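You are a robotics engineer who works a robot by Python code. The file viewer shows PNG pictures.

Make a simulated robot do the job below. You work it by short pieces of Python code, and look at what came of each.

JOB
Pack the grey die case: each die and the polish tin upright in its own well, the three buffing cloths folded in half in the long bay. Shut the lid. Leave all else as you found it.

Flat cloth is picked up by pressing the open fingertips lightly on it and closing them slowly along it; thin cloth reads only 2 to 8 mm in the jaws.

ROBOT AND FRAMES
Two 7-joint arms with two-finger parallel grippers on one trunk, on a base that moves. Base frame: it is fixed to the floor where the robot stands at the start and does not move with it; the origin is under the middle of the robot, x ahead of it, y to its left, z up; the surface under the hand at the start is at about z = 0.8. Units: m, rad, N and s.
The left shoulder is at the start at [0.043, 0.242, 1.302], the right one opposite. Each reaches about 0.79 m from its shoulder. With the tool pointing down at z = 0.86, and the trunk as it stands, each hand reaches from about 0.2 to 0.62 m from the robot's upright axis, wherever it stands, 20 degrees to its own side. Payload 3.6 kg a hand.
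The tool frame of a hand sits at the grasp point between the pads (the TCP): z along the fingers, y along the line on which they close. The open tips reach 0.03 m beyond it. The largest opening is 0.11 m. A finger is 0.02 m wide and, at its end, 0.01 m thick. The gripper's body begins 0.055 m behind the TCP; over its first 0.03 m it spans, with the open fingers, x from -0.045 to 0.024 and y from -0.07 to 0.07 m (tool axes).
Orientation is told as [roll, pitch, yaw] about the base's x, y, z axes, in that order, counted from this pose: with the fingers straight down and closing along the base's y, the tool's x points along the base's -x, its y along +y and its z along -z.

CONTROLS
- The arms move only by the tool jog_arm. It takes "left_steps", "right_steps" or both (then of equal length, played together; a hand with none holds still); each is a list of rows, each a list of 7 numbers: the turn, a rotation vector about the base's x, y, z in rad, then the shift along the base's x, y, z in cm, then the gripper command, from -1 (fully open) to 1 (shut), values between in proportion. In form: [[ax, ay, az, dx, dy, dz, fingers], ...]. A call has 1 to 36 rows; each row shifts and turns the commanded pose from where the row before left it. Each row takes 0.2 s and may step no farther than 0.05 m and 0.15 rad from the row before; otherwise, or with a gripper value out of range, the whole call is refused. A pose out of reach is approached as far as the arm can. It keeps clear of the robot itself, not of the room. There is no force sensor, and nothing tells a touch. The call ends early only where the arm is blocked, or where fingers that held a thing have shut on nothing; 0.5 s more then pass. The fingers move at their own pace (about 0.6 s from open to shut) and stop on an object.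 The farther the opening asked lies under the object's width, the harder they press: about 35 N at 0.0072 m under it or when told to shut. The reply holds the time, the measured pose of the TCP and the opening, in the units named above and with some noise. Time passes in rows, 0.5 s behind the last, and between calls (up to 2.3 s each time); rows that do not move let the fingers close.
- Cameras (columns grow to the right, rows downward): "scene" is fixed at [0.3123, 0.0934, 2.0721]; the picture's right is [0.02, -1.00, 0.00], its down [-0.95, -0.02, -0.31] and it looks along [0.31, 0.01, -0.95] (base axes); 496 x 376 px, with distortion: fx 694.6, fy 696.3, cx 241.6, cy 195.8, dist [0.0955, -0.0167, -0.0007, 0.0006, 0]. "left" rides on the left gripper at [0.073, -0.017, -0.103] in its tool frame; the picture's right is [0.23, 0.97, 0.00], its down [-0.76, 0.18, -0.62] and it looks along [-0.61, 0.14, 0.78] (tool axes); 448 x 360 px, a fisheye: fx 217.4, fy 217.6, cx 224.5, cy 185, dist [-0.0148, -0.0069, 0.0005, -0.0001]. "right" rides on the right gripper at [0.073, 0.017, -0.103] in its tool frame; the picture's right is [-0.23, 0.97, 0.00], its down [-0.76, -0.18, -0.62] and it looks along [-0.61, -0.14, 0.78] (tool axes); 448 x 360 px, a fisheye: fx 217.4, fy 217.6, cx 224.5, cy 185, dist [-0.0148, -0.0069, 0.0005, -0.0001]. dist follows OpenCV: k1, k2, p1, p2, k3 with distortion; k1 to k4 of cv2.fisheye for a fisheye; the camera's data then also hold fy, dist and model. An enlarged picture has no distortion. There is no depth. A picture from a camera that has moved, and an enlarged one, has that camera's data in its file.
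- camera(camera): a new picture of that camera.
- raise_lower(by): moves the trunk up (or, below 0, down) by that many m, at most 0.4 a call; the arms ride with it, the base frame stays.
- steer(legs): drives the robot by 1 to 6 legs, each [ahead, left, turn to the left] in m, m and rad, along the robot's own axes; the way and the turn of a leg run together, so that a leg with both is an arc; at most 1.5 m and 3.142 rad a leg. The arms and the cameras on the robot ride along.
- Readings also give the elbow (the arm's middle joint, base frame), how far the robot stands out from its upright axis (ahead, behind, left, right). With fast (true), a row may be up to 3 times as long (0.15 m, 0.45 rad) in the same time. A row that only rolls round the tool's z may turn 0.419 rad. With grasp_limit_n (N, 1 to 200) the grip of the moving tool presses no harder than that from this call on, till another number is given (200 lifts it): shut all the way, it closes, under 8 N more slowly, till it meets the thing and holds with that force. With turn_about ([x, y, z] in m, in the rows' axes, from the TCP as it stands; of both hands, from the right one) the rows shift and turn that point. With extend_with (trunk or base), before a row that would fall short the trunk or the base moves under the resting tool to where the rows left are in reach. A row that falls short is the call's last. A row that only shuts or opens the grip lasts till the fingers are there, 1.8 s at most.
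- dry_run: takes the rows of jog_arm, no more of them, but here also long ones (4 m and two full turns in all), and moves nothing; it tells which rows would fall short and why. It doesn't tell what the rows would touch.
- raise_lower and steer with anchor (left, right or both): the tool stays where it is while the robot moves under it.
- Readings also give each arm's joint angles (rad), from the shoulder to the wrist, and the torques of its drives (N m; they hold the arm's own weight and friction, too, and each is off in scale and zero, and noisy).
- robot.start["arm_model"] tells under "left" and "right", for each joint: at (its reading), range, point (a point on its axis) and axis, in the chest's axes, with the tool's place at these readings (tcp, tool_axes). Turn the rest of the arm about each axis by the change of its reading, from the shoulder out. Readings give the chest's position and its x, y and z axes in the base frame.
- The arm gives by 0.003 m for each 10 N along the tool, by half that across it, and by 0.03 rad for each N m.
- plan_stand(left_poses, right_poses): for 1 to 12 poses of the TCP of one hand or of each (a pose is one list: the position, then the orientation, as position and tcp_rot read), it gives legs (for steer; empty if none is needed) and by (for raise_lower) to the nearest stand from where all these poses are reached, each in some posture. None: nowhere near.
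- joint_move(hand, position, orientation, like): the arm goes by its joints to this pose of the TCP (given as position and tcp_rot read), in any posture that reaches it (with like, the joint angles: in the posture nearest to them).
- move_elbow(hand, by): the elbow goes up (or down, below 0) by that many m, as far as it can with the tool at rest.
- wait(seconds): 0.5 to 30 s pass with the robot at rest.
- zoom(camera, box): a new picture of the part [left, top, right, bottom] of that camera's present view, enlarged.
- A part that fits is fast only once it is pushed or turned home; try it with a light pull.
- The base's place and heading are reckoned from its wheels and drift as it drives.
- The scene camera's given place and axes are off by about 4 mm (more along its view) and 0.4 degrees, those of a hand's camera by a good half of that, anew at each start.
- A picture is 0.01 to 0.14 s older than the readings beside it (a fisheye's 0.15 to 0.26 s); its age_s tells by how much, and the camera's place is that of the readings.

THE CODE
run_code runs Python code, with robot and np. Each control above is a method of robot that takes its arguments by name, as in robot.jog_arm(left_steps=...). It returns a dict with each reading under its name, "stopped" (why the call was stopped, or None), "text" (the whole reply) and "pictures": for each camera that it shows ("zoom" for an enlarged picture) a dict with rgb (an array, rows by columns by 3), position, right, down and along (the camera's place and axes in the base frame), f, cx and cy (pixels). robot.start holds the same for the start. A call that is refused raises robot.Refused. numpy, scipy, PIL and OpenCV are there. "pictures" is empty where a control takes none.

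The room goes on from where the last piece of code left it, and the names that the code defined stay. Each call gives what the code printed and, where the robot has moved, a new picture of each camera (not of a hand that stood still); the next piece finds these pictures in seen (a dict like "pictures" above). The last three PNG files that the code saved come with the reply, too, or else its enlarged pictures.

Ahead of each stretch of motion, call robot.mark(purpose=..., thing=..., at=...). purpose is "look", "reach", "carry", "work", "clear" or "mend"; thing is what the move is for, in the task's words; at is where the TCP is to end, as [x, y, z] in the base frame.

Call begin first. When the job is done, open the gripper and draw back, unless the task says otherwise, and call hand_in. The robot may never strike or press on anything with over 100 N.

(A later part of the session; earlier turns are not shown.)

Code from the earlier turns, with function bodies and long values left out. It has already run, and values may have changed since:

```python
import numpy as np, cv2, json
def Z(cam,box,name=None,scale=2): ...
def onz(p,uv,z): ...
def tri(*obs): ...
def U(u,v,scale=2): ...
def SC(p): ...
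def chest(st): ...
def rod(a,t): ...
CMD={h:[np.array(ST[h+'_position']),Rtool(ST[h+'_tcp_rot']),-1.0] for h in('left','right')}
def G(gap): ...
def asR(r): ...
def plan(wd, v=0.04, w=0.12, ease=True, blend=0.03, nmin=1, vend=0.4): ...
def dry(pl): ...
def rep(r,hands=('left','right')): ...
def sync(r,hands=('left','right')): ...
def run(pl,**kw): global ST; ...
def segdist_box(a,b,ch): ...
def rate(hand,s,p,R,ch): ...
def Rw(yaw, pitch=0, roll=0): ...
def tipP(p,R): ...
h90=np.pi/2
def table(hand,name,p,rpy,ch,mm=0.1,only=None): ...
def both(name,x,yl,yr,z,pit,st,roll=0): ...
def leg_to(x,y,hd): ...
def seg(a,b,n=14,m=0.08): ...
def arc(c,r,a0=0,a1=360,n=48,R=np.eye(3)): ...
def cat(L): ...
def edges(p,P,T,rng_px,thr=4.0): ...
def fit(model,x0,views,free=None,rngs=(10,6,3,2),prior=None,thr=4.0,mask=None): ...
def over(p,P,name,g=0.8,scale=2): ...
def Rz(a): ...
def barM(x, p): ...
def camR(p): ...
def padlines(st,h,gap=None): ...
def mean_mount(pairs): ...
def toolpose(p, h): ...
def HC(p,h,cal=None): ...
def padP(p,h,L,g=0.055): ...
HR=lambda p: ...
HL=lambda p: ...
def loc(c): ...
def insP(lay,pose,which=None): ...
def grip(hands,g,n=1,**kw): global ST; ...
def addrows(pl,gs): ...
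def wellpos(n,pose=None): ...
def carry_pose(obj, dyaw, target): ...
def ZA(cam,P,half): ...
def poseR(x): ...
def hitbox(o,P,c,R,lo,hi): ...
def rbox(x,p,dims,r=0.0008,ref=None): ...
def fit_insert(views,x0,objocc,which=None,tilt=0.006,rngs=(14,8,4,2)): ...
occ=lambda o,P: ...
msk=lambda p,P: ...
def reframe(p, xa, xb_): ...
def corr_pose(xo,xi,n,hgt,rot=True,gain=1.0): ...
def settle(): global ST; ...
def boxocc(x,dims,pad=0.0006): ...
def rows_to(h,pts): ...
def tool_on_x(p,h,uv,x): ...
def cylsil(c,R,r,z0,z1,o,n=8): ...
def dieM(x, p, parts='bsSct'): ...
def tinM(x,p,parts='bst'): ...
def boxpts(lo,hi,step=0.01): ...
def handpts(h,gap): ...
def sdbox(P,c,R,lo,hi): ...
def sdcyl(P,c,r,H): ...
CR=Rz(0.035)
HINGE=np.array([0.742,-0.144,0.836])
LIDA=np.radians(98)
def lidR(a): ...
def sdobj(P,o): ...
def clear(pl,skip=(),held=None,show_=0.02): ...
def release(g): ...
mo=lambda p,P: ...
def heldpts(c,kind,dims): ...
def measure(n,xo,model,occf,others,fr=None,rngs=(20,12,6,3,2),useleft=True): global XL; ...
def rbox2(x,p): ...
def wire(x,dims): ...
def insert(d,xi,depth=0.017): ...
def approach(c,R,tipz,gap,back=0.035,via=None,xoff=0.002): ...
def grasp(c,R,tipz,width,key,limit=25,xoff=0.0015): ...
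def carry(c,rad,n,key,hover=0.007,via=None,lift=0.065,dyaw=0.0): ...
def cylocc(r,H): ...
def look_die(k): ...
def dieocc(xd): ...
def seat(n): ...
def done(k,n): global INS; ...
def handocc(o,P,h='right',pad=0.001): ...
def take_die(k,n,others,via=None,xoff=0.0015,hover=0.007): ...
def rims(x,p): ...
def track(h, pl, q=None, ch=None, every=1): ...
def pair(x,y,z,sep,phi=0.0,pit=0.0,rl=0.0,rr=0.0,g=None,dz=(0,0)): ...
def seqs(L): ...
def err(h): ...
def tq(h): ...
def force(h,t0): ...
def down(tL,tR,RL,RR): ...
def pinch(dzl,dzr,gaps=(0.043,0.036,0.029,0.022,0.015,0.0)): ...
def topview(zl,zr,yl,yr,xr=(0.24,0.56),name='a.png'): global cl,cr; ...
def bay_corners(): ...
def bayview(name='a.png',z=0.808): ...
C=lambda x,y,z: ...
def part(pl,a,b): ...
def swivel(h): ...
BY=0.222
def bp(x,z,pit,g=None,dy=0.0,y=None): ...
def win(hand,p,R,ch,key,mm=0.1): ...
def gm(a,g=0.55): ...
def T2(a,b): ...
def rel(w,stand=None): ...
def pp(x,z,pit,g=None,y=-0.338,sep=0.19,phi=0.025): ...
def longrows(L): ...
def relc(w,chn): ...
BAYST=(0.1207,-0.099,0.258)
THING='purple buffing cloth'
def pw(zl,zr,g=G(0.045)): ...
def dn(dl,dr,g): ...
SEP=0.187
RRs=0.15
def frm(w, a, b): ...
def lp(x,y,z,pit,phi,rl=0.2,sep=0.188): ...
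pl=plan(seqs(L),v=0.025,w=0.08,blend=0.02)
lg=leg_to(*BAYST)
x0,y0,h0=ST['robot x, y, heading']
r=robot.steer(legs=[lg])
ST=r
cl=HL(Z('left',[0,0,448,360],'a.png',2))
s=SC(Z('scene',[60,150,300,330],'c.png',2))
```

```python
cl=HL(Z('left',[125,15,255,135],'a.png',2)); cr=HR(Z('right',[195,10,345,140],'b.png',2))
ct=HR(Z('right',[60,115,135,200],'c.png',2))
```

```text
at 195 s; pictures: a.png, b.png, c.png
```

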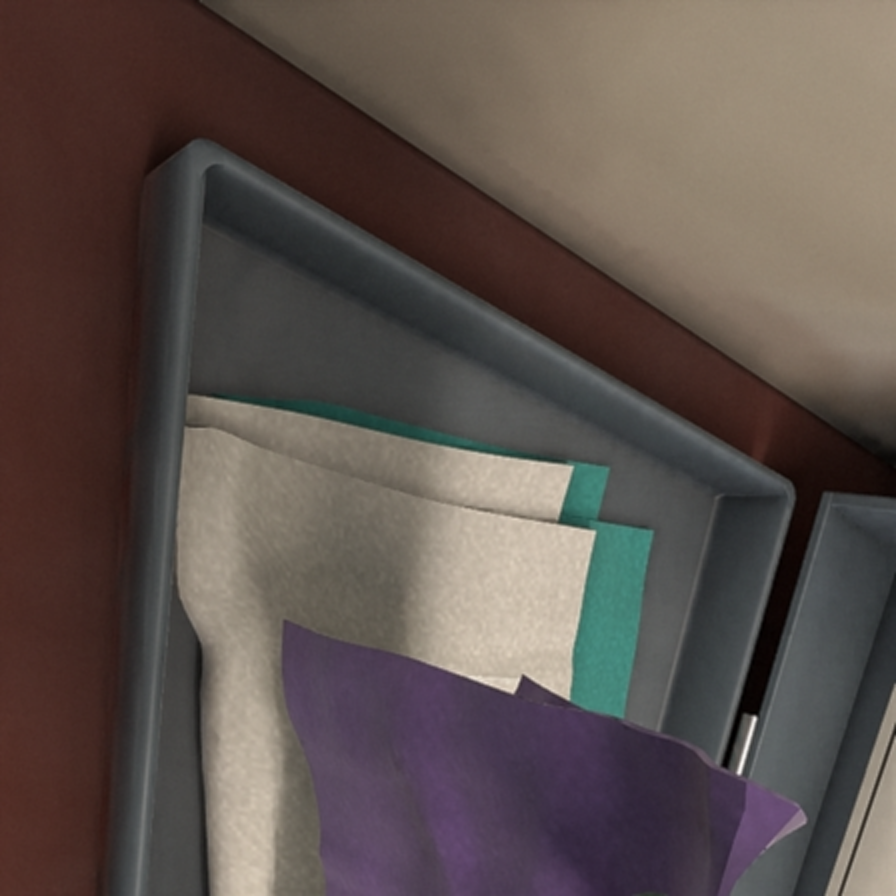

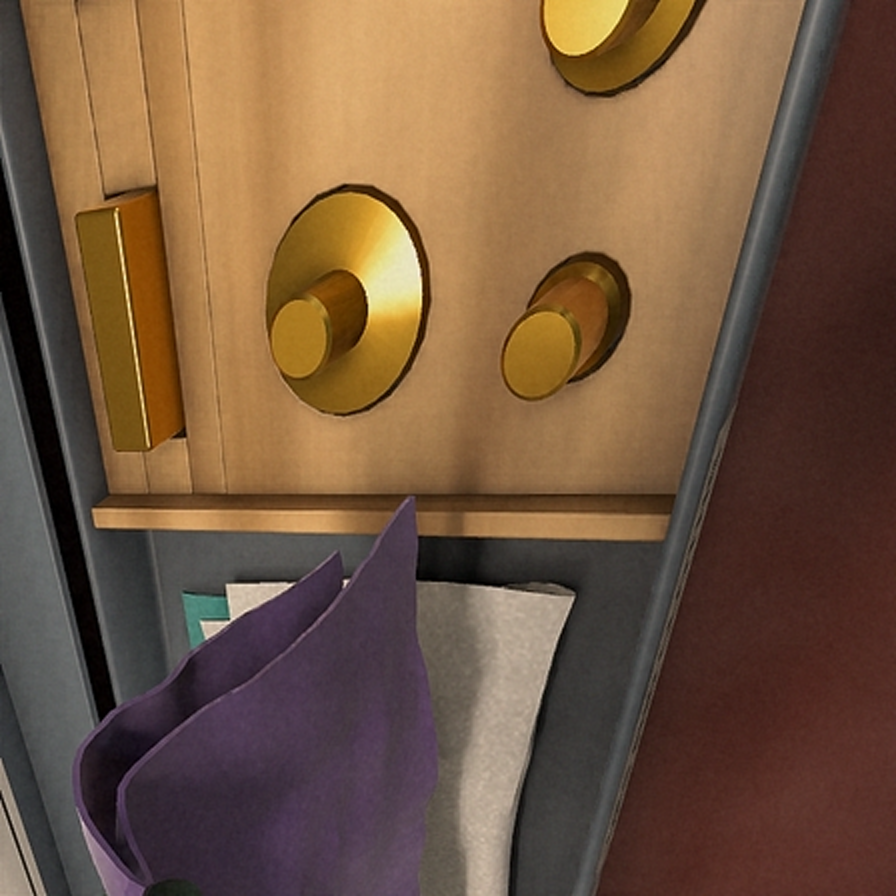

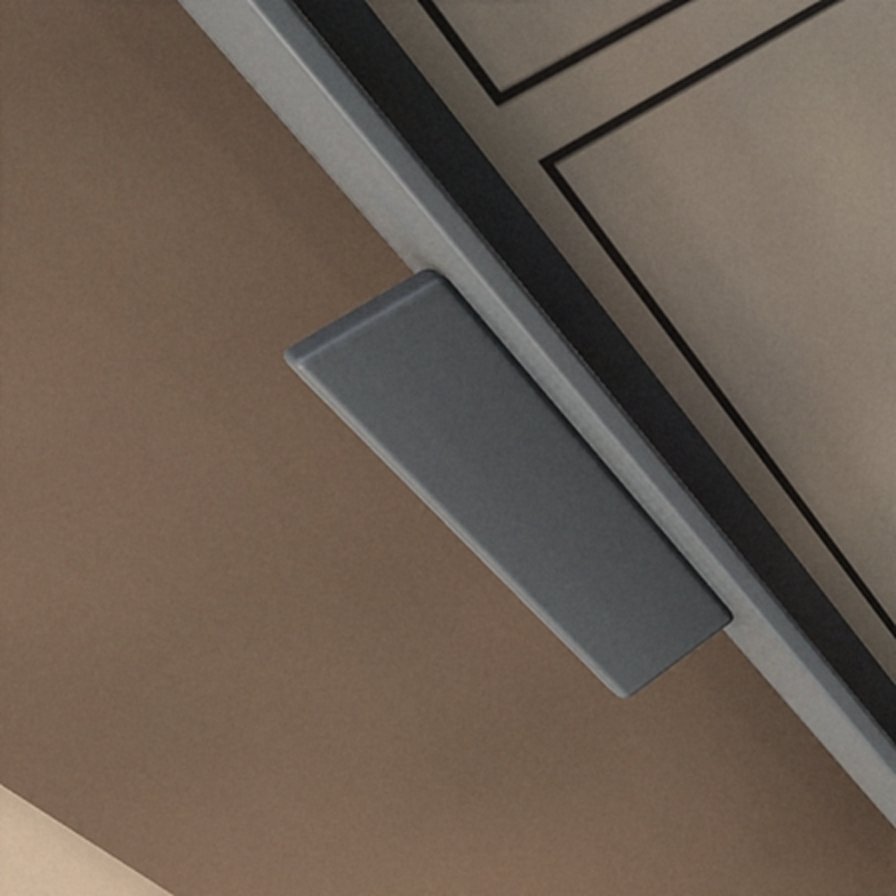

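```python
for n,c,uv,us,z in [('teal bl',cl,(610,467),(167,279),0.805),('teal tl',cl,(654,530),(191,235),0.807),('white bl',cl,(574,464),(174,307),0.809),('white tl',cl,(596,530),(204,282),0.811),('teal tr',cr,(183,591),(733,201),0.806),('white br',cr,(200,621),(714,214),0.808),('white tr',cr,(226,584),(747,242),0.81),('div far',cr,(95,527),(797,156),0.834)]:
    print(n,np.round(onz(c,U(*uv),z),4),np.round(onz(s,U(*us),z),4),tri((c,U(*uv)),(s,U(*us))))
print('near-left corner',[np.round(onz(cl,U(284,620),z),3) for z in(0.853,0.865)],'far-left',[np.round(onz(cl,U(523,675),z),3) for z in(0.87,0.88,0.89)])
print('near-right corner',[np.round(onz(cr,U(412,497),z),3) for z in(0.865,0.875,0.885)],'far-right',[np.round(onz(cr,U(338,552),z),3) for z in(0.885,0.895,0.905)])
print('hem mid',np.round(onz(s,U(600,420),0.87),3))
st_=SC(Z('scene',[190,95,270,155],'a.png',2))
```

```text
teal bl [0.6713 0.3595 0.805 ] [0.6678 0.3616 0.805 ] (array([0.6646, 0.3581, 0.8162]), array([0.0011, 0.0011]))
teal tl [0.6904 0.3495 0.807 ] [0.6883 0.3518 0.807 ] (array([0.6862, 0.3493, 0.8135]), array([0.0011, 0.0011]))
white bl [0.6573 0.3549 0.809 ] [0.6535 0.3565 0.809 ] (array([0.6499, 0.3529, 0.8222]), array([0.0009, 0.0009]))
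white tl [0.668  0.3416 0.811 ] [0.6649 0.3434 0.811 ] (array([0.6619, 0.3406, 0.8215]), array([0.0007, 0.0007]))
teal tr [0.7168 0.1046 0.806 ] [0.7089 0.1041 0.806 ] (array([0.7089, 0.1023, 0.8138]), array([0.0029, 0.0029]))
white br [0.7095 0.1134 0.808 ] [0.7019 0.1127 0.808 ] (array([0.7022, 0.111 , 0.8152]), array([0.0029, 0.0029]))
white tr [0.6964 0.0989 0.81  ] [0.6881 0.0973 0.81  ] (array([0.6878, 0.0957, 0.8198]), array([0.0029, 0.0029]))
div far [0.7295 0.0747 0.834 ] [0.7219 0.0753 0.834 ] (array([0.7214, 0.0734, 0.8415]), array([0.0027, 0.0027]))
near-left corner [array([0.572, 0.291, 0.853]), array([0.568, 0.291, 0.865])] far-left [array([0.622, 0.296, 0.87 ]), array([0.617, 0.296, 0.88 ]), array([0.611, 0.295, 0.89 ])]
near-right corner [array([0.614, 0.052, 0.865]), array([0.61 , 0.048, 0.875]), array([0.607, 0.045, 0.885])] far-right [array([0.623, 0.056, 0.885]), array([0.618, 0.052, 0.895]), array([0.614, 0.048, 0.905])]
hem mid [0.59  0.159 0.87 ]
at 195 s; pictures: a.png
```

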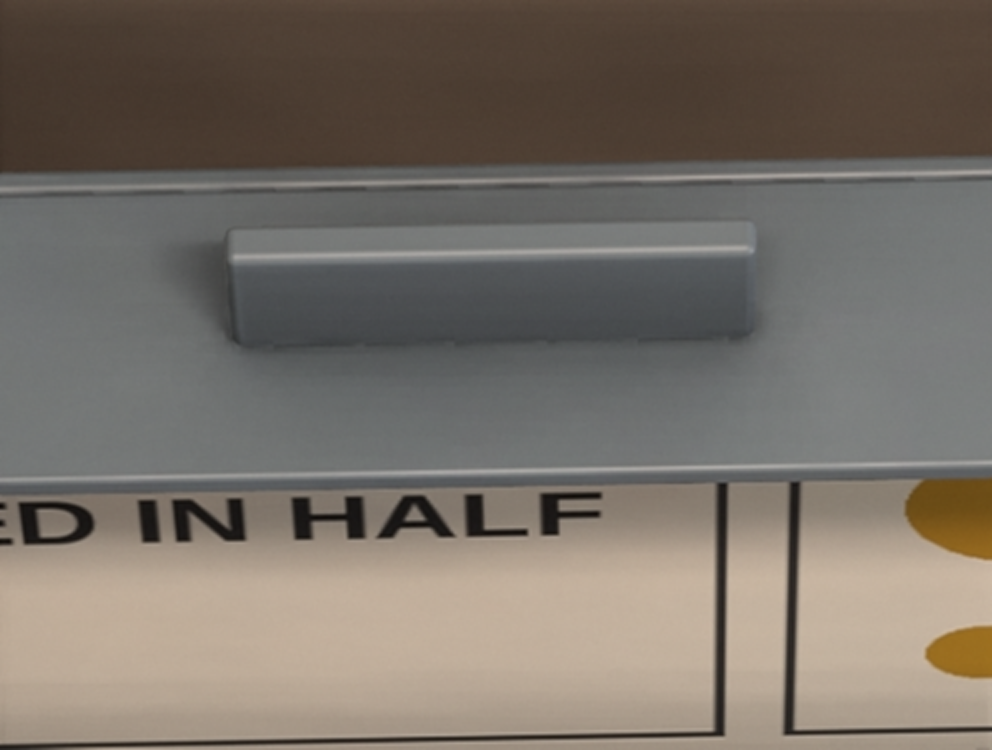

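```python
RLs=0.28; DY=-0.004
def bq(x,z,pit,phi,dy=DY,g=1.0):
    return pair(x+0.0025,BY+(x-0.636)*0.036+dy,z,SEP,phi,pit,RLs,RRs,g)
pl=plan(seqs([bq(0.66,0.99,-0.6,0.04,-0.015),bq(0.714,0.966,-0.6,-0.025)]),v=0.022,w=0.08,blend=0.02)
t=dry(pl); print(len(pl['left']['rows']),t); clear(pl,show_=0.03)
print([(np.round(e,3),ok) for q,ok,e in track('left',pl)][::2])
print({h:np.round(pl[h]['P'][-1]+0.03*pl[h]['Q'][-1][:,2],4) for h in pl})
```

```text
8 every row is in reach
clearance mm (row): {'l/fing/lid': (16.5, 7), 'l/body/wall': (20.9, 7), 'r/fing/lid': (28.4, 7)}
[(array([0.253, 0.284, 1.018]), True), (array([0.274, 0.275, 1.027]), True), (array([0.296, 0.263, 1.037]), True), (array([0.317, 0.25 , 1.05 ]), True)]
{'left': array([0.7188, 0.3143, 0.966 ]), 'right': array([0.7142, 0.1273, 0.966 ])}
at 195 s; pictures: scene
```

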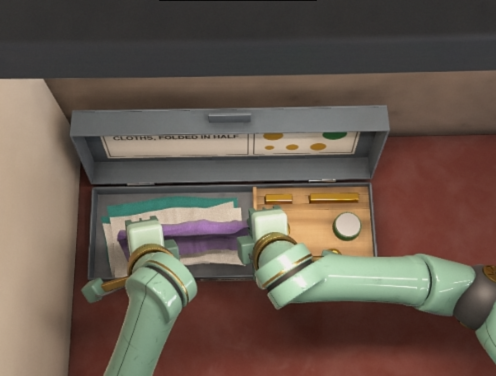

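```python
robot.mark(purpose='carry',thing=THING,at=list(map(float,pl['left']['P'][-1])))
r=run(pl); settle()
s=SC(Z('scene',[70,150,290,300],'c.png',2))
cl=HL(Z('left',[110,40,290,190],'a.png',2)); cr=HR(Z('right',[170,30,340,190],'b.png',2))
```

```text
t 197.0 stopped None base [0.1202, -0.0982, 0.256] chest [0.152, -0.089, 1.2639] out [0.7, 0.31, 0.33, 0.3]
  left [0.7023, 0.3063, 0.9891] [0.62, 0.232, -1.433] gap 0.0022 q [0.805, 0.028, -0.113, 1.29, 2.569, 1.637, 0.974] elb [0.3271, 0.2129, 1.0461] | cmd err mm [-0.1 -0.1 -0.7]
  right [0.6968, 0.1235, 0.9905] [-0.604, -0.121, 1.637] gap 0.0024 q [1.204, -0.169, -1.182, 0.953, 0.881, -1.597, 0.178] elb [0.48, -0.171, 1.14] | cmd err mm [-0.5  0.2  0. ]
at 198 s; pictures: scene, right, left, c.png, a.png, b.png
```

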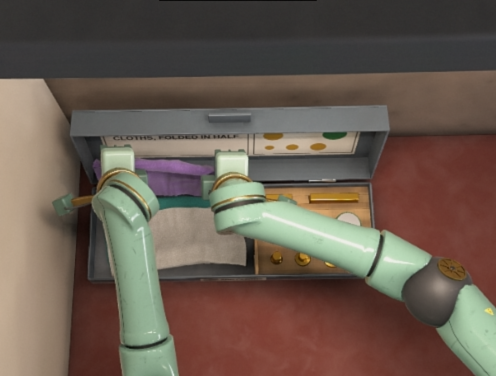

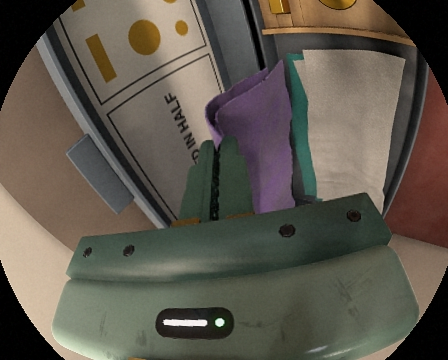

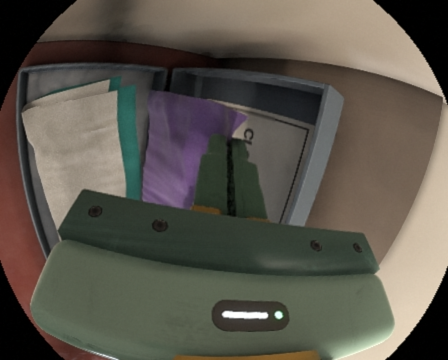

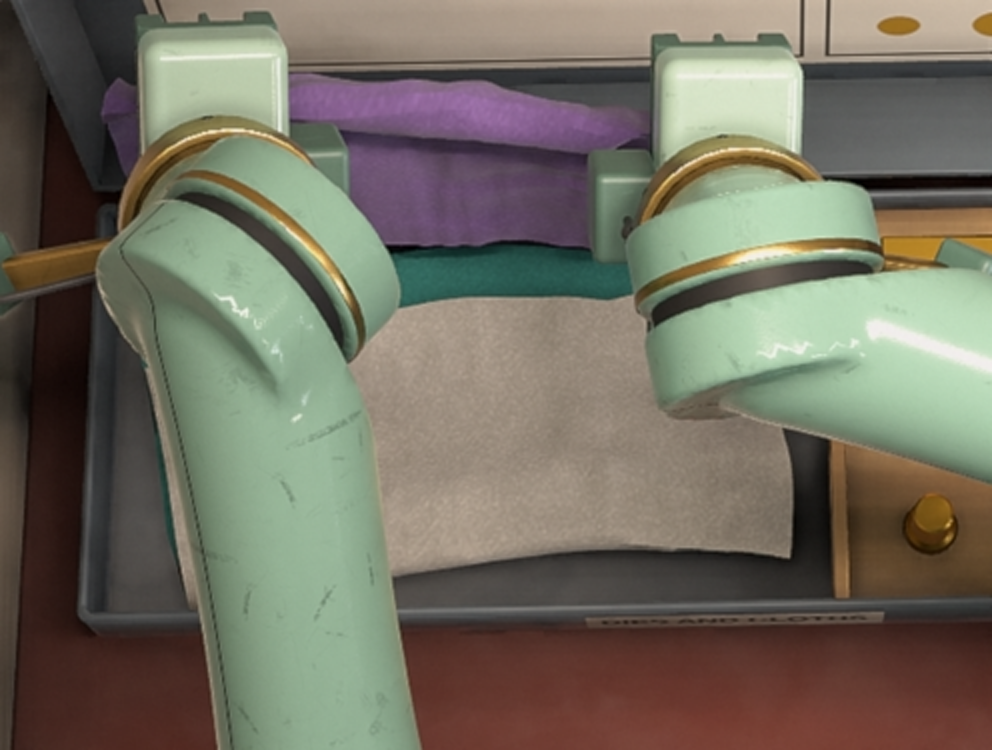

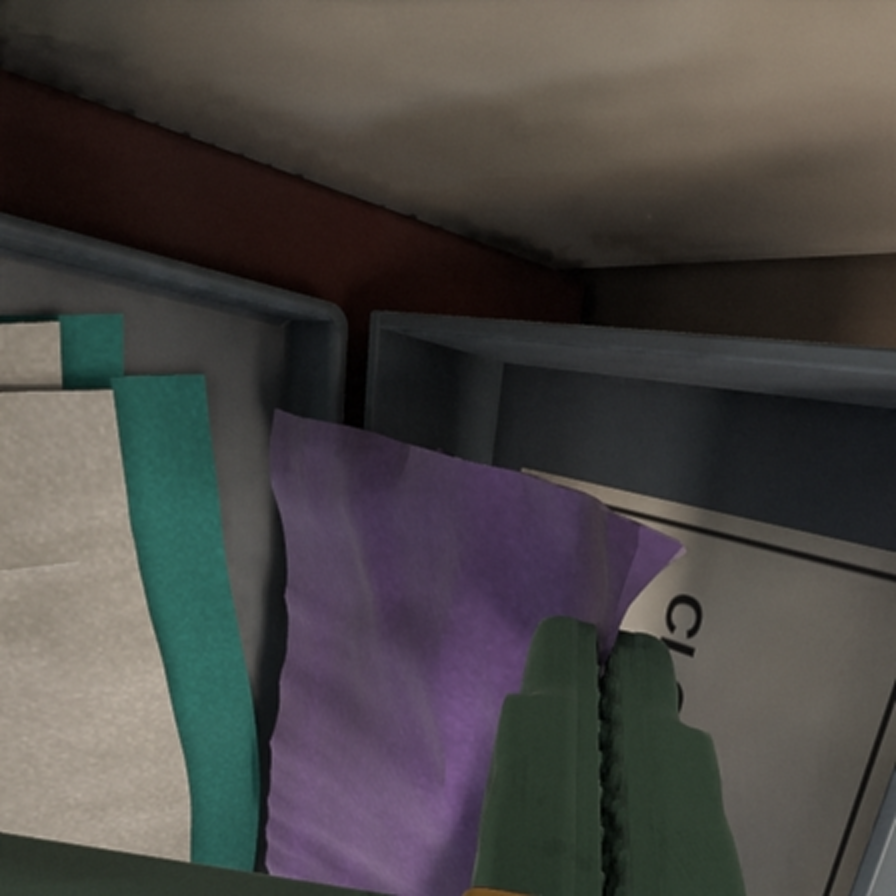

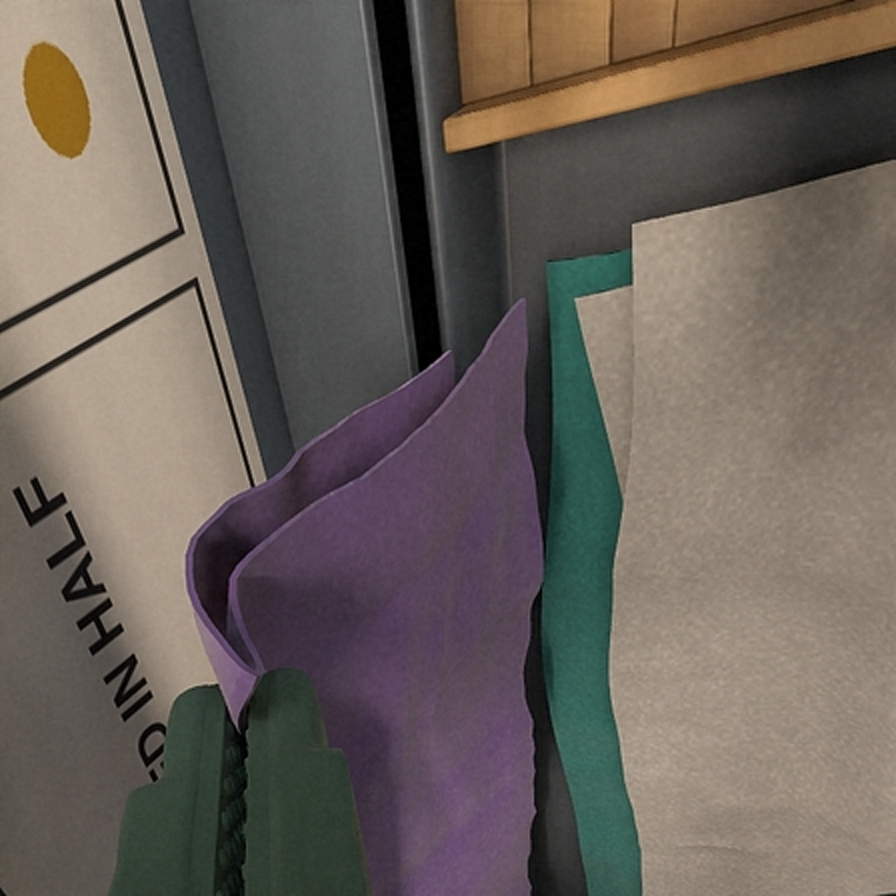

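```python
print([np.round(onz(cl,U(275,409),z),3) for z in(0.82,0.83)],[np.round(onz(cr,U(525,298),z),3) for z in(0.836,0.846)],np.round(onz(s,U(500,243),0.84),3),np.round(onz(cr,U(541,570),0.84),3),np.round(onz(cl,U(286,600),0.835),3))
cT=HR(Z('right',[55,120,145,225],'a.png',2))
pl=plan(seqs([bq(0.708,0.94,-0.6,-0.02),bq(0.69,0.908,-0.58,0.0),bq(0.655,0.872,-0.54,0.02),bq(0.625,0.852,-0.48,0.03),bq(0.594,0.838,-0.42,0.036)]),v=0.015,w=0.08,blend=0.008)
t=dry(pl); print(len(pl['left']['rows']),t); clear(pl,show_=0.03)
```

```text
[array([0.708, 0.345, 0.82 ]), array([0.705, 0.346, 0.83 ])] [array([0.713, 0.103, 0.836]), array([0.709, 0.1  , 0.846])] [0.701 0.208 0.84 ] [0.708 0.169 0.84 ] [0.709 0.296 0.835]
14 every row is in reach
clearance mm (row): {'l/fing/lid': (16.7, 0), 'l/fing/case': (26.0, 13), 'l/body/wall': (20.9, 0), 'r/fing/lid': (28.6, 0), 'r/fing/case': (26.3, 13)}
at 198 s; pictures: scene, a.png
```

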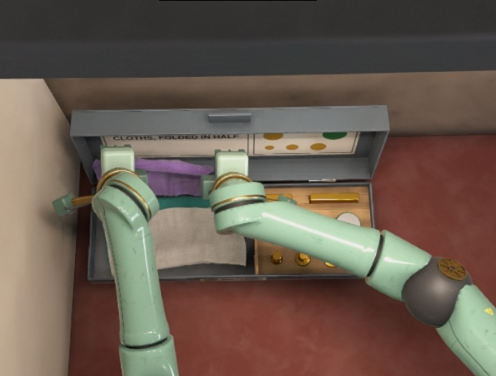

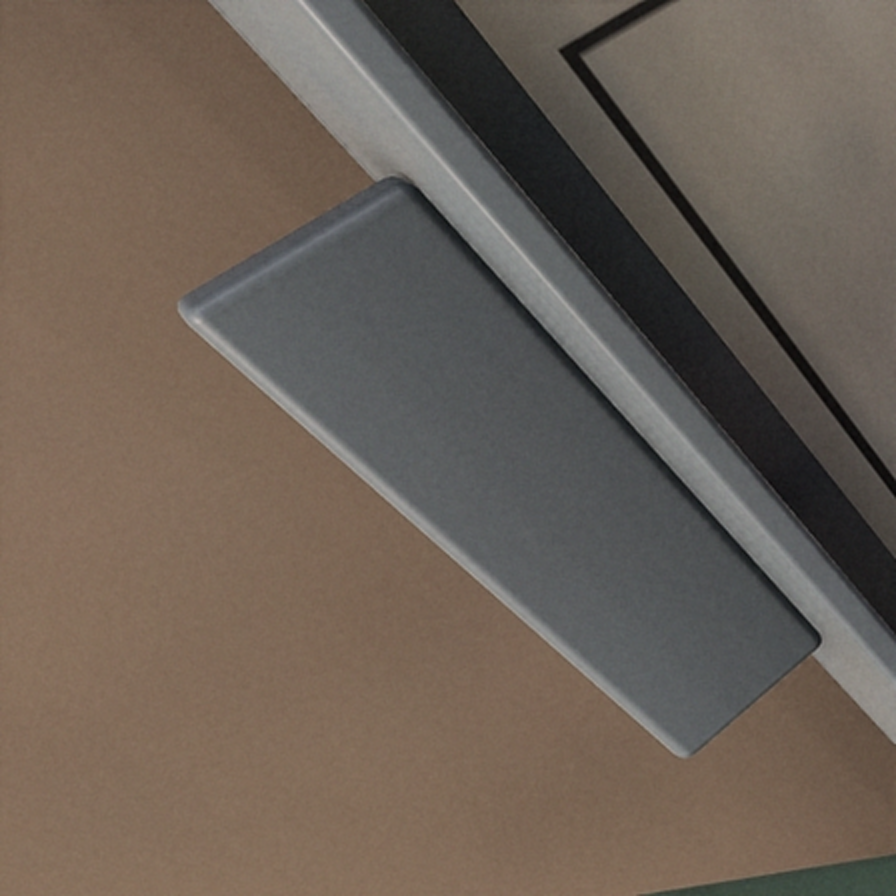

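```python
PLP=pl
robot.mark(purpose='carry',thing=THING,at=list(map(float,pl['left']['P'][-1])))
r=run(pl); settle()
s=bayview('c.png')
cl=HL(Z('left',[130,50,330,210],'a.png',2)); cr=HR(Z('right',[110,50,310,210],'b.png',2))
```

```text
t 201.3 stopped None base [0.1202, -0.0982, 0.256] chest [0.1522, -0.089, 1.2635] out [0.58, 0.31, 0.35, 0.3]
  left [0.5816, 0.301, 0.8643] [0.436, 0.256, -1.421] gap 0.0022 q [0.417, 0.077, -0.115, 1.543, 2.498, 1.703, 0.986] elb [0.2269, 0.2021, 0.9769] | cmd err mm [-0.1 -0.2 -0. ]
  right [0.5879, 0.1179, 0.8648] [-0.421, -0.14, 1.67] gap 0.0024 q [0.939, -0.124, -1.285, 1.112, 0.852, -1.559, 0.274] elb [0.443, -0.1931, 1.0661] | cmd err mm [-0.  -0.2 -0.3]
at 202 s; pictures: scene, right, left, c.png, a.png, b.png
```

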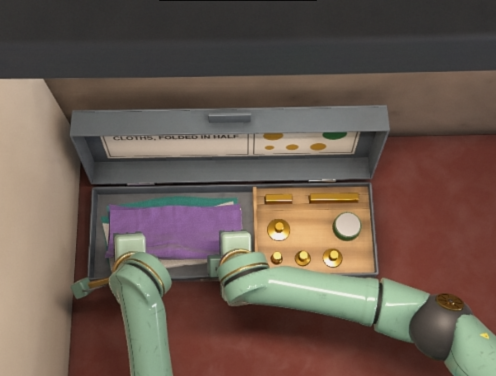

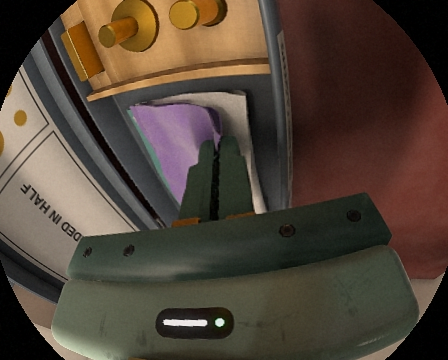

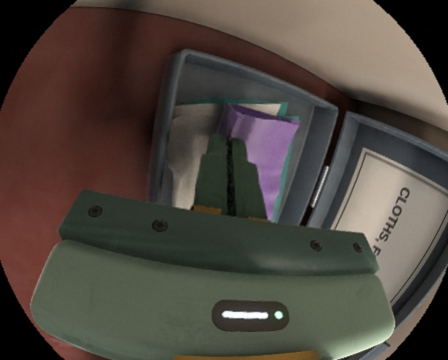

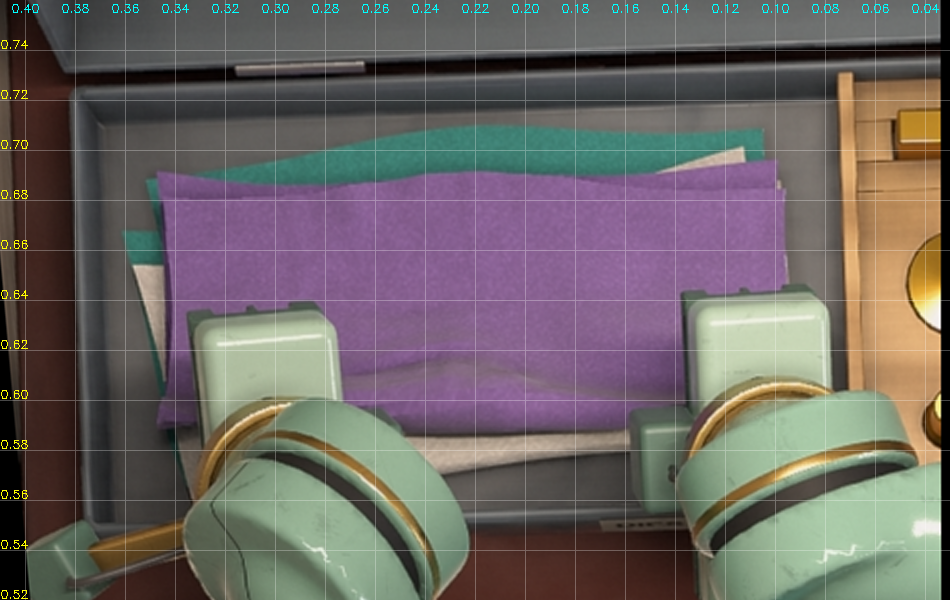

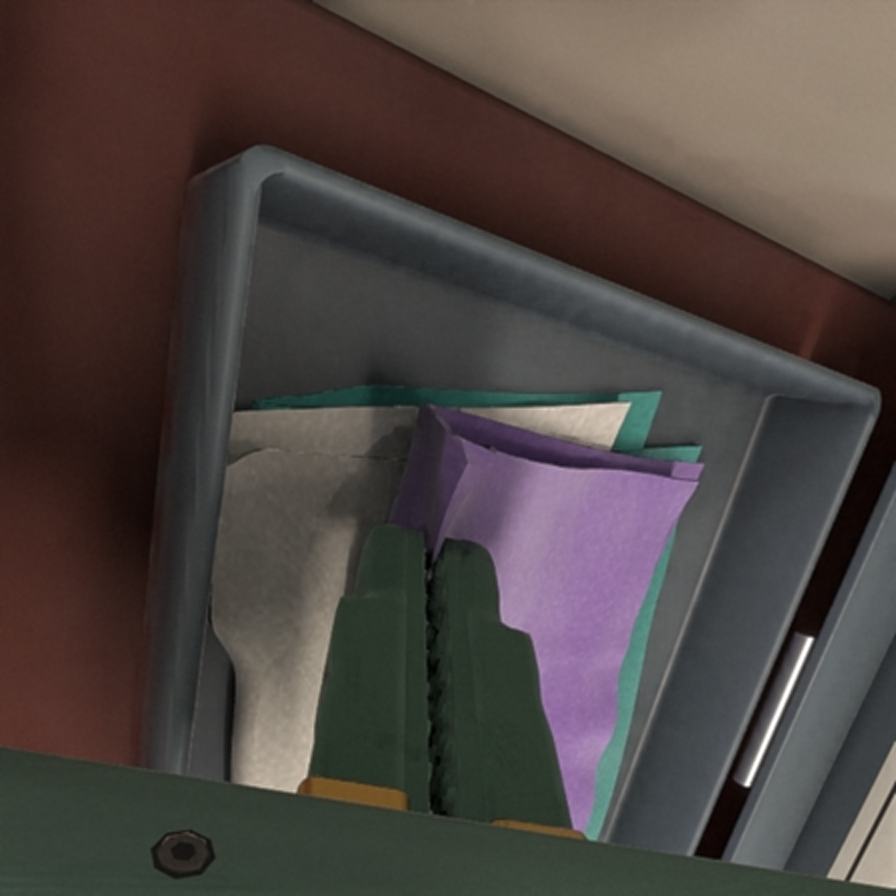

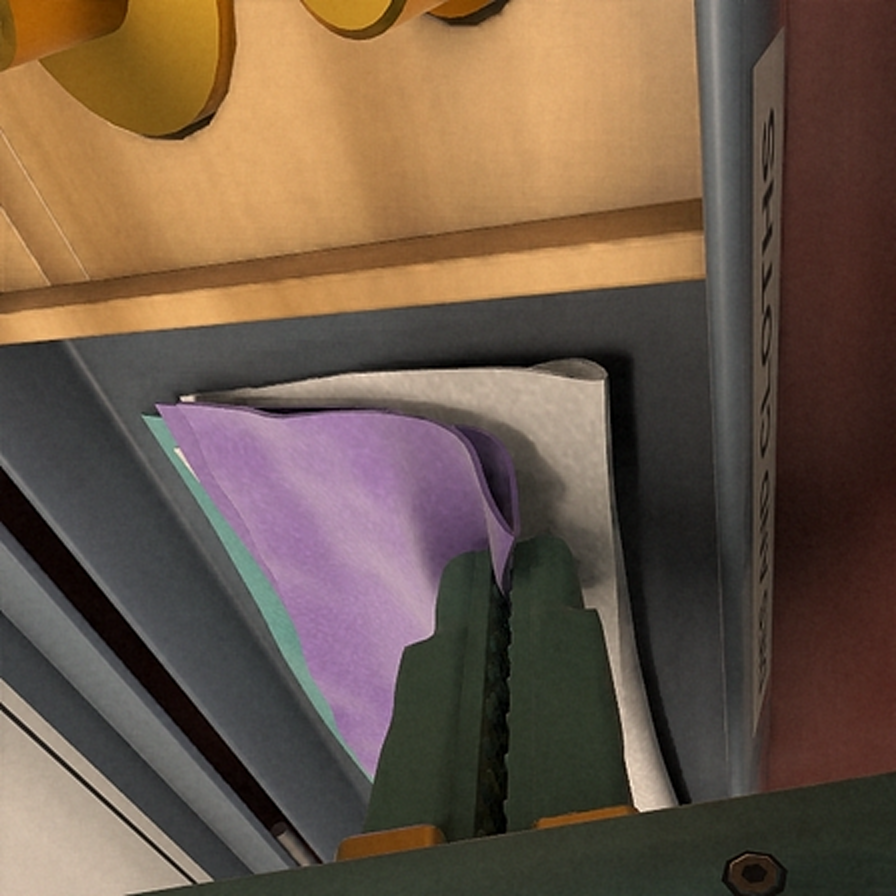

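```python
for n,a,b,c in[('top-right',(198,320),(298,362),(755,249)),('bot-right',(412,187),(443,277),(753,337)),('bot-left',(822,640),(733,619),(235,348)),('top-left',(688,757),(626,697),(230,261)),('far top-right',(178,306),(284,353),(755,221))]:
    print(n,tri((cT,U(*a)),(ct,U(*b))),tri((cT,U(*a)),(st_,U(*c))),tri((ct,U(*b)),(st_,U(*c))))
print(LIDA,HINGE); print(CR)
```

```text
top-right (array([0.7832, 0.0832, 1.0366]), array([0., 0.])) (array([0.7774, 0.0822, 1.0371]), array([0.0007, 0.0007])) (array([0.7776, 0.0819, 1.0373]), array([0.0011, 0.0011]))
bot-right (array([0.7776, 0.0818, 1.0169]), array([0., 0.])) (array([0.7736, 0.0818, 1.0177]), array([0.0011, 0.0011])) (array([0.7739, 0.0816, 1.0175]), array([0.0013, 0.0013]))
bot-left (array([0.8209, 0.1827, 1.0054]), array([0.0001, 0.0001])) (array([0.7729, 0.1496, 1.0164]), array([0.0026, 0.0026])) (array([0.7721, 0.15  , 1.0172]), array([0.0021, 0.0021]))
top-left (array([0.7879, 0.1564, 1.0357]), array([0.0003, 0.0003])) (array([0.7761, 0.1498, 1.0365]), array([0.0021, 0.0021])) (array([0.7755, 0.1501, 1.0371]), array([0.0018, 0.0018]))
far top-right (array([0.7843, 0.0818, 1.0368]), array([0.0001, 0.0001])) (array([0.7816, 0.082 , 1.0369]), array([0.0009, 0.0009])) (array([0.7817, 0.0819, 1.037 ]), array([0.0011, 0.0011]))
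1.710422666954443 [ 0.742 -0.144  0.836]
[[ 0.9994 -0.035   0.    ]
 [ 0.035   0.9994  0.    ]
 [ 0.      0.      1.    ]]
at 202 s; pictures: none, as the robot has not moved
```

```python
HG=np.array([0.737,0.116,0.836])      # hinge point under the tab, right arm's frame
GP=np.array([0.785,0.1175,1.031])
PIV=0.024
def Rl(pit,yaw=0.0): return CR@Rw(yaw,pit,0.0)
def lidpose(da,pit,g=None,back=0.0,yaw=0.0,dr=0.0):
    R=Rl(pit,yaw); v=GP-HG; v=v*(1+dr/np.linalg.norm(v)); P=HG+rod(CR[:,1],-da)@v
    return (P-(PIV+back)*R[:,2],R,g)
print(np.round(Rl(-0.75),2)); print(np.round(lidpose(1.7,-1.0)[0]+PIV*Rl(-1.0)[:,2],3))
ch=chest(ST)
for yaw in(0.0,np.pi):
    print('yaw',yaw)
    for da,pit in[(0,-0.75),(0.4,-0.75),(0.8,-0.8),(1.25,-0.85),(1.7,-0.95)]:
        p,R,_=lidpose(da,pit,yaw=yaw); table('right',str(da),p,R,ch)
RLpark=CR@Rw(-h90,-0.15,0.28)
def relz(L): return L
w1=bq(0.591,0.856,-0.42,0.036,g=G(0.018)); w2=bq(0.578,0.888,-0.42,0.036,g=G(0.022))
R3=CR@Rw(1.05,-0.55,0.08)
w3={'left':(tipP(np.array([0.51,0.305,0.895]),CR@Rw(-h90,-0.3,0.28)),CR@Rw(-h90,-0.3,0.28),G(0.03)),'right':(tipP(np.array([0.61,0.11,0.965]),R3),R3,G(0.045))}
R4=CR@Rw(0.35,-0.7,0.02)
w4={'left':(tipP(np.array([0.45,0.30,0.895]),RLpark),RLpark,G(0.04)),'right':(tipP(np.array([0.68,0.11,1.045]),R4),R4,G(0.08))}
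w5={'left':(tipP(np.array([0.43,0.30,0.895]),RLpark),RLpark,G(0.045)),'right':lidpose(0,-0.75,G(0.10),back=0.045)}
sv={h:list(CMD[h]) for h in CMD}
for h in CMD: CMD[h][2]=G(0.018)
pl=plan(seqs([w1,w2,w3,w4,w5]),v=0.035,w=0.13,blend=0.02)
print(len(pl['left']['rows']),dry(pl)); clear(pl,show_=0.03)
print([(np.round(e,2),ok) for q,ok,e in track('left',pl)][::3]); print([(np.round(e,2),ok) for q,ok,e in track('right',pl)][::3])
full=rows_to('right',[w[ 'right'] for w in(w2,w3,w4,w5)]+[lidpose(da,pit,0.0) for da,pit in[(0,-0.75),(0.2,-0.75),(0.4,-0.75),(0.6,-0.77),(0.8,-0.8),(1.0,-0.82),(1.25,-0.85),(1.5,-0.9),(1.7,-0.95)]])
full.update(rows_to('left',[w['left'] for w in(w2,w3,w4,w5)]+[w5['left']]*9))
print(dry(full))
for h in sv: CMD[h]=sv[h]
```

```text
[[-0.73 -0.03  0.68]
 [-0.03  1.    0.02]
 [-0.68  0.   -0.73]]
[0.538 0.109 0.858]
yaw 0.0
  0          {} 
  0.4        {'-p': ((30, 1.7), (135, 2.1)), '+p': ((30, -2.7), (50, -2.5)), '+n': ((100, -2.0), (135, -1.7))} 
  0.8        {'-p': ((25, 1.8), (130, 2.5)), '+p': ((25, -2.8), (65, -2.3)), '+n': ((115, -1.6), (130, -1.5))} 
  1.25       {'-p': ((30, 2.0), (110, 2.8)), '+p': ((30, -2.6), (75, -2.0))} 
  1.7        {'-p': ((40, 2.3), (90, 2.8)), '+p': ((40, -2.1), (80, -1.8))} 
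yaw 3.141592653589793
  0          {} 
  0.4        {'-p': ((30, -1.5), (135, -1.0)), '+p': ((30, 0.4), (50, 0.6)), '+n': ((100, 1.2), (135, 1.4))} 
  0.8        {'-p': ((25, -1.3), (130, -0.6)), '+p': ((25, 0.4), (65, 0.8)), '+n': ((115, 1.5), (130, 1.7))} 
  1.25       {'-p': ((30, -1.1), (110, -0.4)), '+p': ((30, 0.6), (75, 1.1))} 
  1.7        {'-p': ((40, -0.9), (90, -0.3)), '+p': ((40, 1.0), (80, 1.4))} 
16 every row is in reach
clearance mm (row): {'l/fing/case': (19.0, 0), 'l/body/wall': (27.7, 0), 'r/fing/case': (19.8, 0)}
[(array([0.23, 0.21, 0.98]), True), (array([0.21, 0.23, 0.98]), True), (array([0.18, 0.26, 0.98]), True), (array([0.17, 0.28, 0.98]), True), (array([0.16, 0.3 , 0.99]), True), (array([0.14, 0.3 , 0.99]), True)]
[(array([ 0.45, -0.2 ,  1.07]), True), (array([ 0.45, -0.2 ,  1.07]), True), (array([ 0.45, -0.18,  1.07]), True), (array([ 0.45, -0.17,  1.09]), True), (array([ 0.46, -0.15,  1.12]), True), (array([ 0.47, -0.14,  1.16]), True)]
every row is in reach
at 202 s; pictures: scene
```

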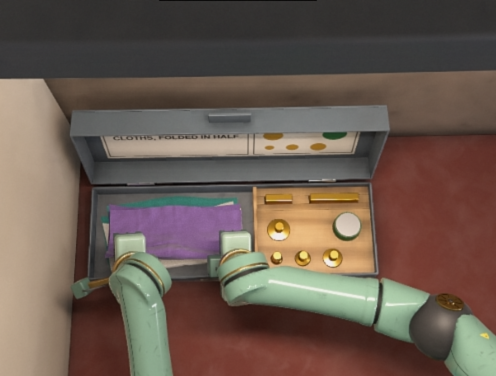

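```python
PIT=-0.92
R4=CR@Rw(0.35,-0.8,0.02)
w4={'left':(tipP(np.array([0.46,0.30,0.895]),RLpark),RLpark,G(0.04)),'right':(tipP(np.array([0.68,0.11,1.04]),R4),R4,G(0.08))}
w5={'left':(tipP(np.array([0.44,0.30,0.895]),RLpark),RLpark,G(0.045)),'right':lidpose(0,PIT,G(0.10),back=0.04)}
table('right','0',*lidpose(0,PIT)[:2],ch)
sv={h:list(CMD[h]) for h in CMD}
for h in CMD: CMD[h][2]=G(0.018)
pl=plan(seqs([w1,w2,w3,w4,w5]),v=0.035,w=0.13,blend=0.02)
t=dry(pl); print(len(pl['left']['rows']),t); clear(pl,show_=0.03)
print(np.round(track('right',pl)[-1][0],2))
for h in sv: CMD[h]=sv[h]
if 'every row' in t:
    robot.mark(purpose='clear',thing=THING,at=list(map(float,w2['left'][0])))
    grip(['left','right'],G(0.018))
    r=run(part(pl,0,3))
    robot.mark(purpose='reach',thing='lid of the die case',at=list(map(float,w5['right'][0])))
    PLL=pl
    s=bayview('a.png')
```

```text
0          {'-p': ((45, 1.6), (120, 1.9)), '+p': ((45, -2.4), (50, -2.4)), '+n': ((105, -2.0), (120, -1.9))} 
16 every row is in reach
clearance mm (row): {'l/fing/case': (19.1, 0), 'l/body/wall': (27.7, 0), 'r/fing/case': (19.9, 0)}
[ 1.16 -0.26 -0.94  0.97  0.4  -1.71  1.65]
t 202.4 stopped None base [0.1202, -0.0982, 0.256] chest [0.1521, -0.089, 1.2635] out [0.58, 0.31, 0.35, 0.3]
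  left [0.5821, 0.3014, 0.8638] [0.435, 0.257, -1.421] gap 0.018 q [0.419, 0.077, -0.115, 1.539, 2.499, 1.7, 0.988] elb [0.2278, 0.2018, 0.977] | cmd err mm [ 0.4  0.2 -0.5]
  right [0.5883, 0.1182, 0.8653] [-0.421, -0.138, 1.67] gap 0.0185 q [0.939, -0.126, -1.285, 1.108, 0.852, -1.56, 0.272] elb [0.444, -0.1931, 1.067] | cmd err mm [0.4 0.1 0.2]
t 204.1 stopped None base [0.1202, -0.0982, 0.256] chest [0.1521, -0.089, 1.2639] out [0.56, 0.31, 0.35, 0.3]
  left [0.5516, 0.2998, 0.9159] [0.412, 0.262, -1.426] gap 0.0238 q [0.398, 0.169, -0.168, 1.775, 2.424, 2.019, 0.871] elb [0.214, 0.2271, 0.9781] | cmd err mm [ 0.   0.1 -0.2]
  right [0.5763, 0.1149, 0.9309] [-0.437, -0.178, 1.56] gap 0.0274 q [0.939, -0.106, -1.187, 1.337, 0.929, -1.871, 0.517] elb [0.4481, -0.1991, 1.068] | cmd err mm [-0.6 -0.3 -0.8]
at 204 s; pictures: scene, right, left, a.png
```

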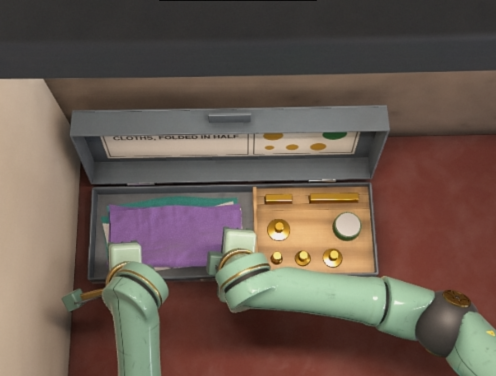

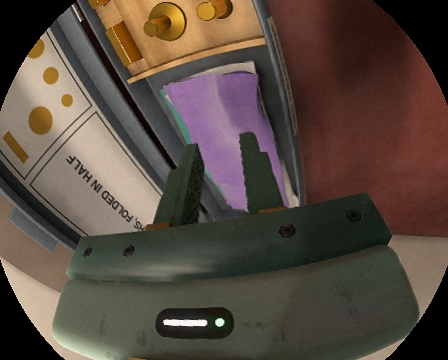

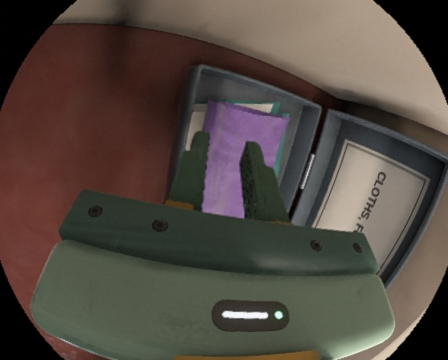

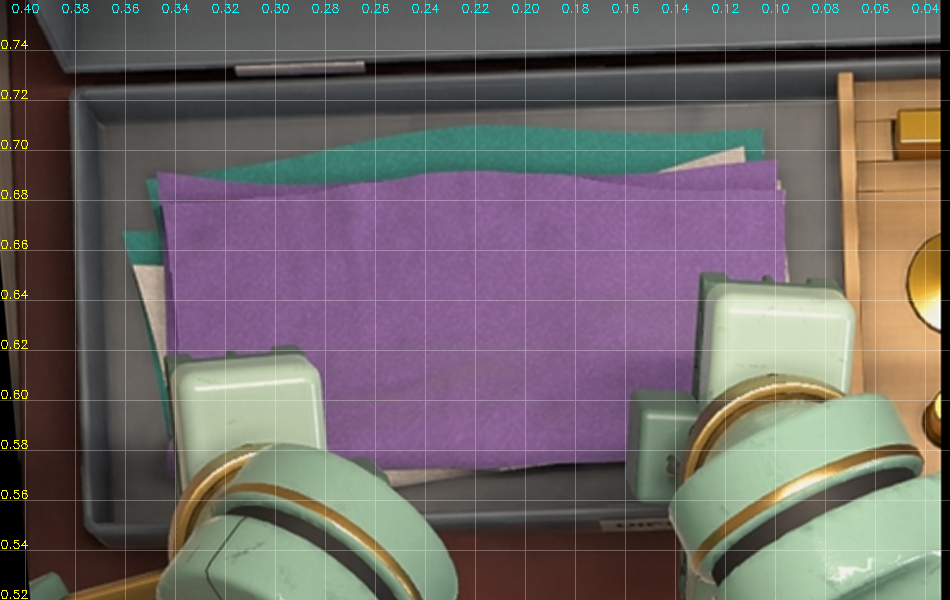

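```python
cl=HL(Z('left',[170,60,340,200],'a.png',2)); cr=HR(Z('right',[130,30,310,170],'b.png',2))
hl_=HL(Z('left',[280,130,340,210]))
r=run(part(PLL,3,16)); settle()
s=bayview('c.png')
```

```text
t 207.3 stopped None base [0.1202, -0.0982, 0.256] chest [0.1522, -0.0889, 1.2633] out [0.69, 0.31, 0.45, 0.31]
  left [0.4369, 0.2918, 0.9238] [0.155, 0.277, -1.492] gap 0.0449 q [0.281, 0.482, -0.319, 2.093, 2.292, 2.637, 0.686] elb [0.152, 0.3021, 0.992] | cmd err mm [0.9 0.2 0.3]
  right [0.734, 0.1163, 1.0687] [-0.002, -0.92, 0.037] gap 0.1003 q [1.155, -0.265, -0.935, 0.967, 0.393, -1.707, 1.648] elb [0.4641, -0.149, 1.1351] | cmd err mm [-0.1  0.6 -1.1]
at 208 s; pictures: scene, right, left, a.png, b.png, c.png
```

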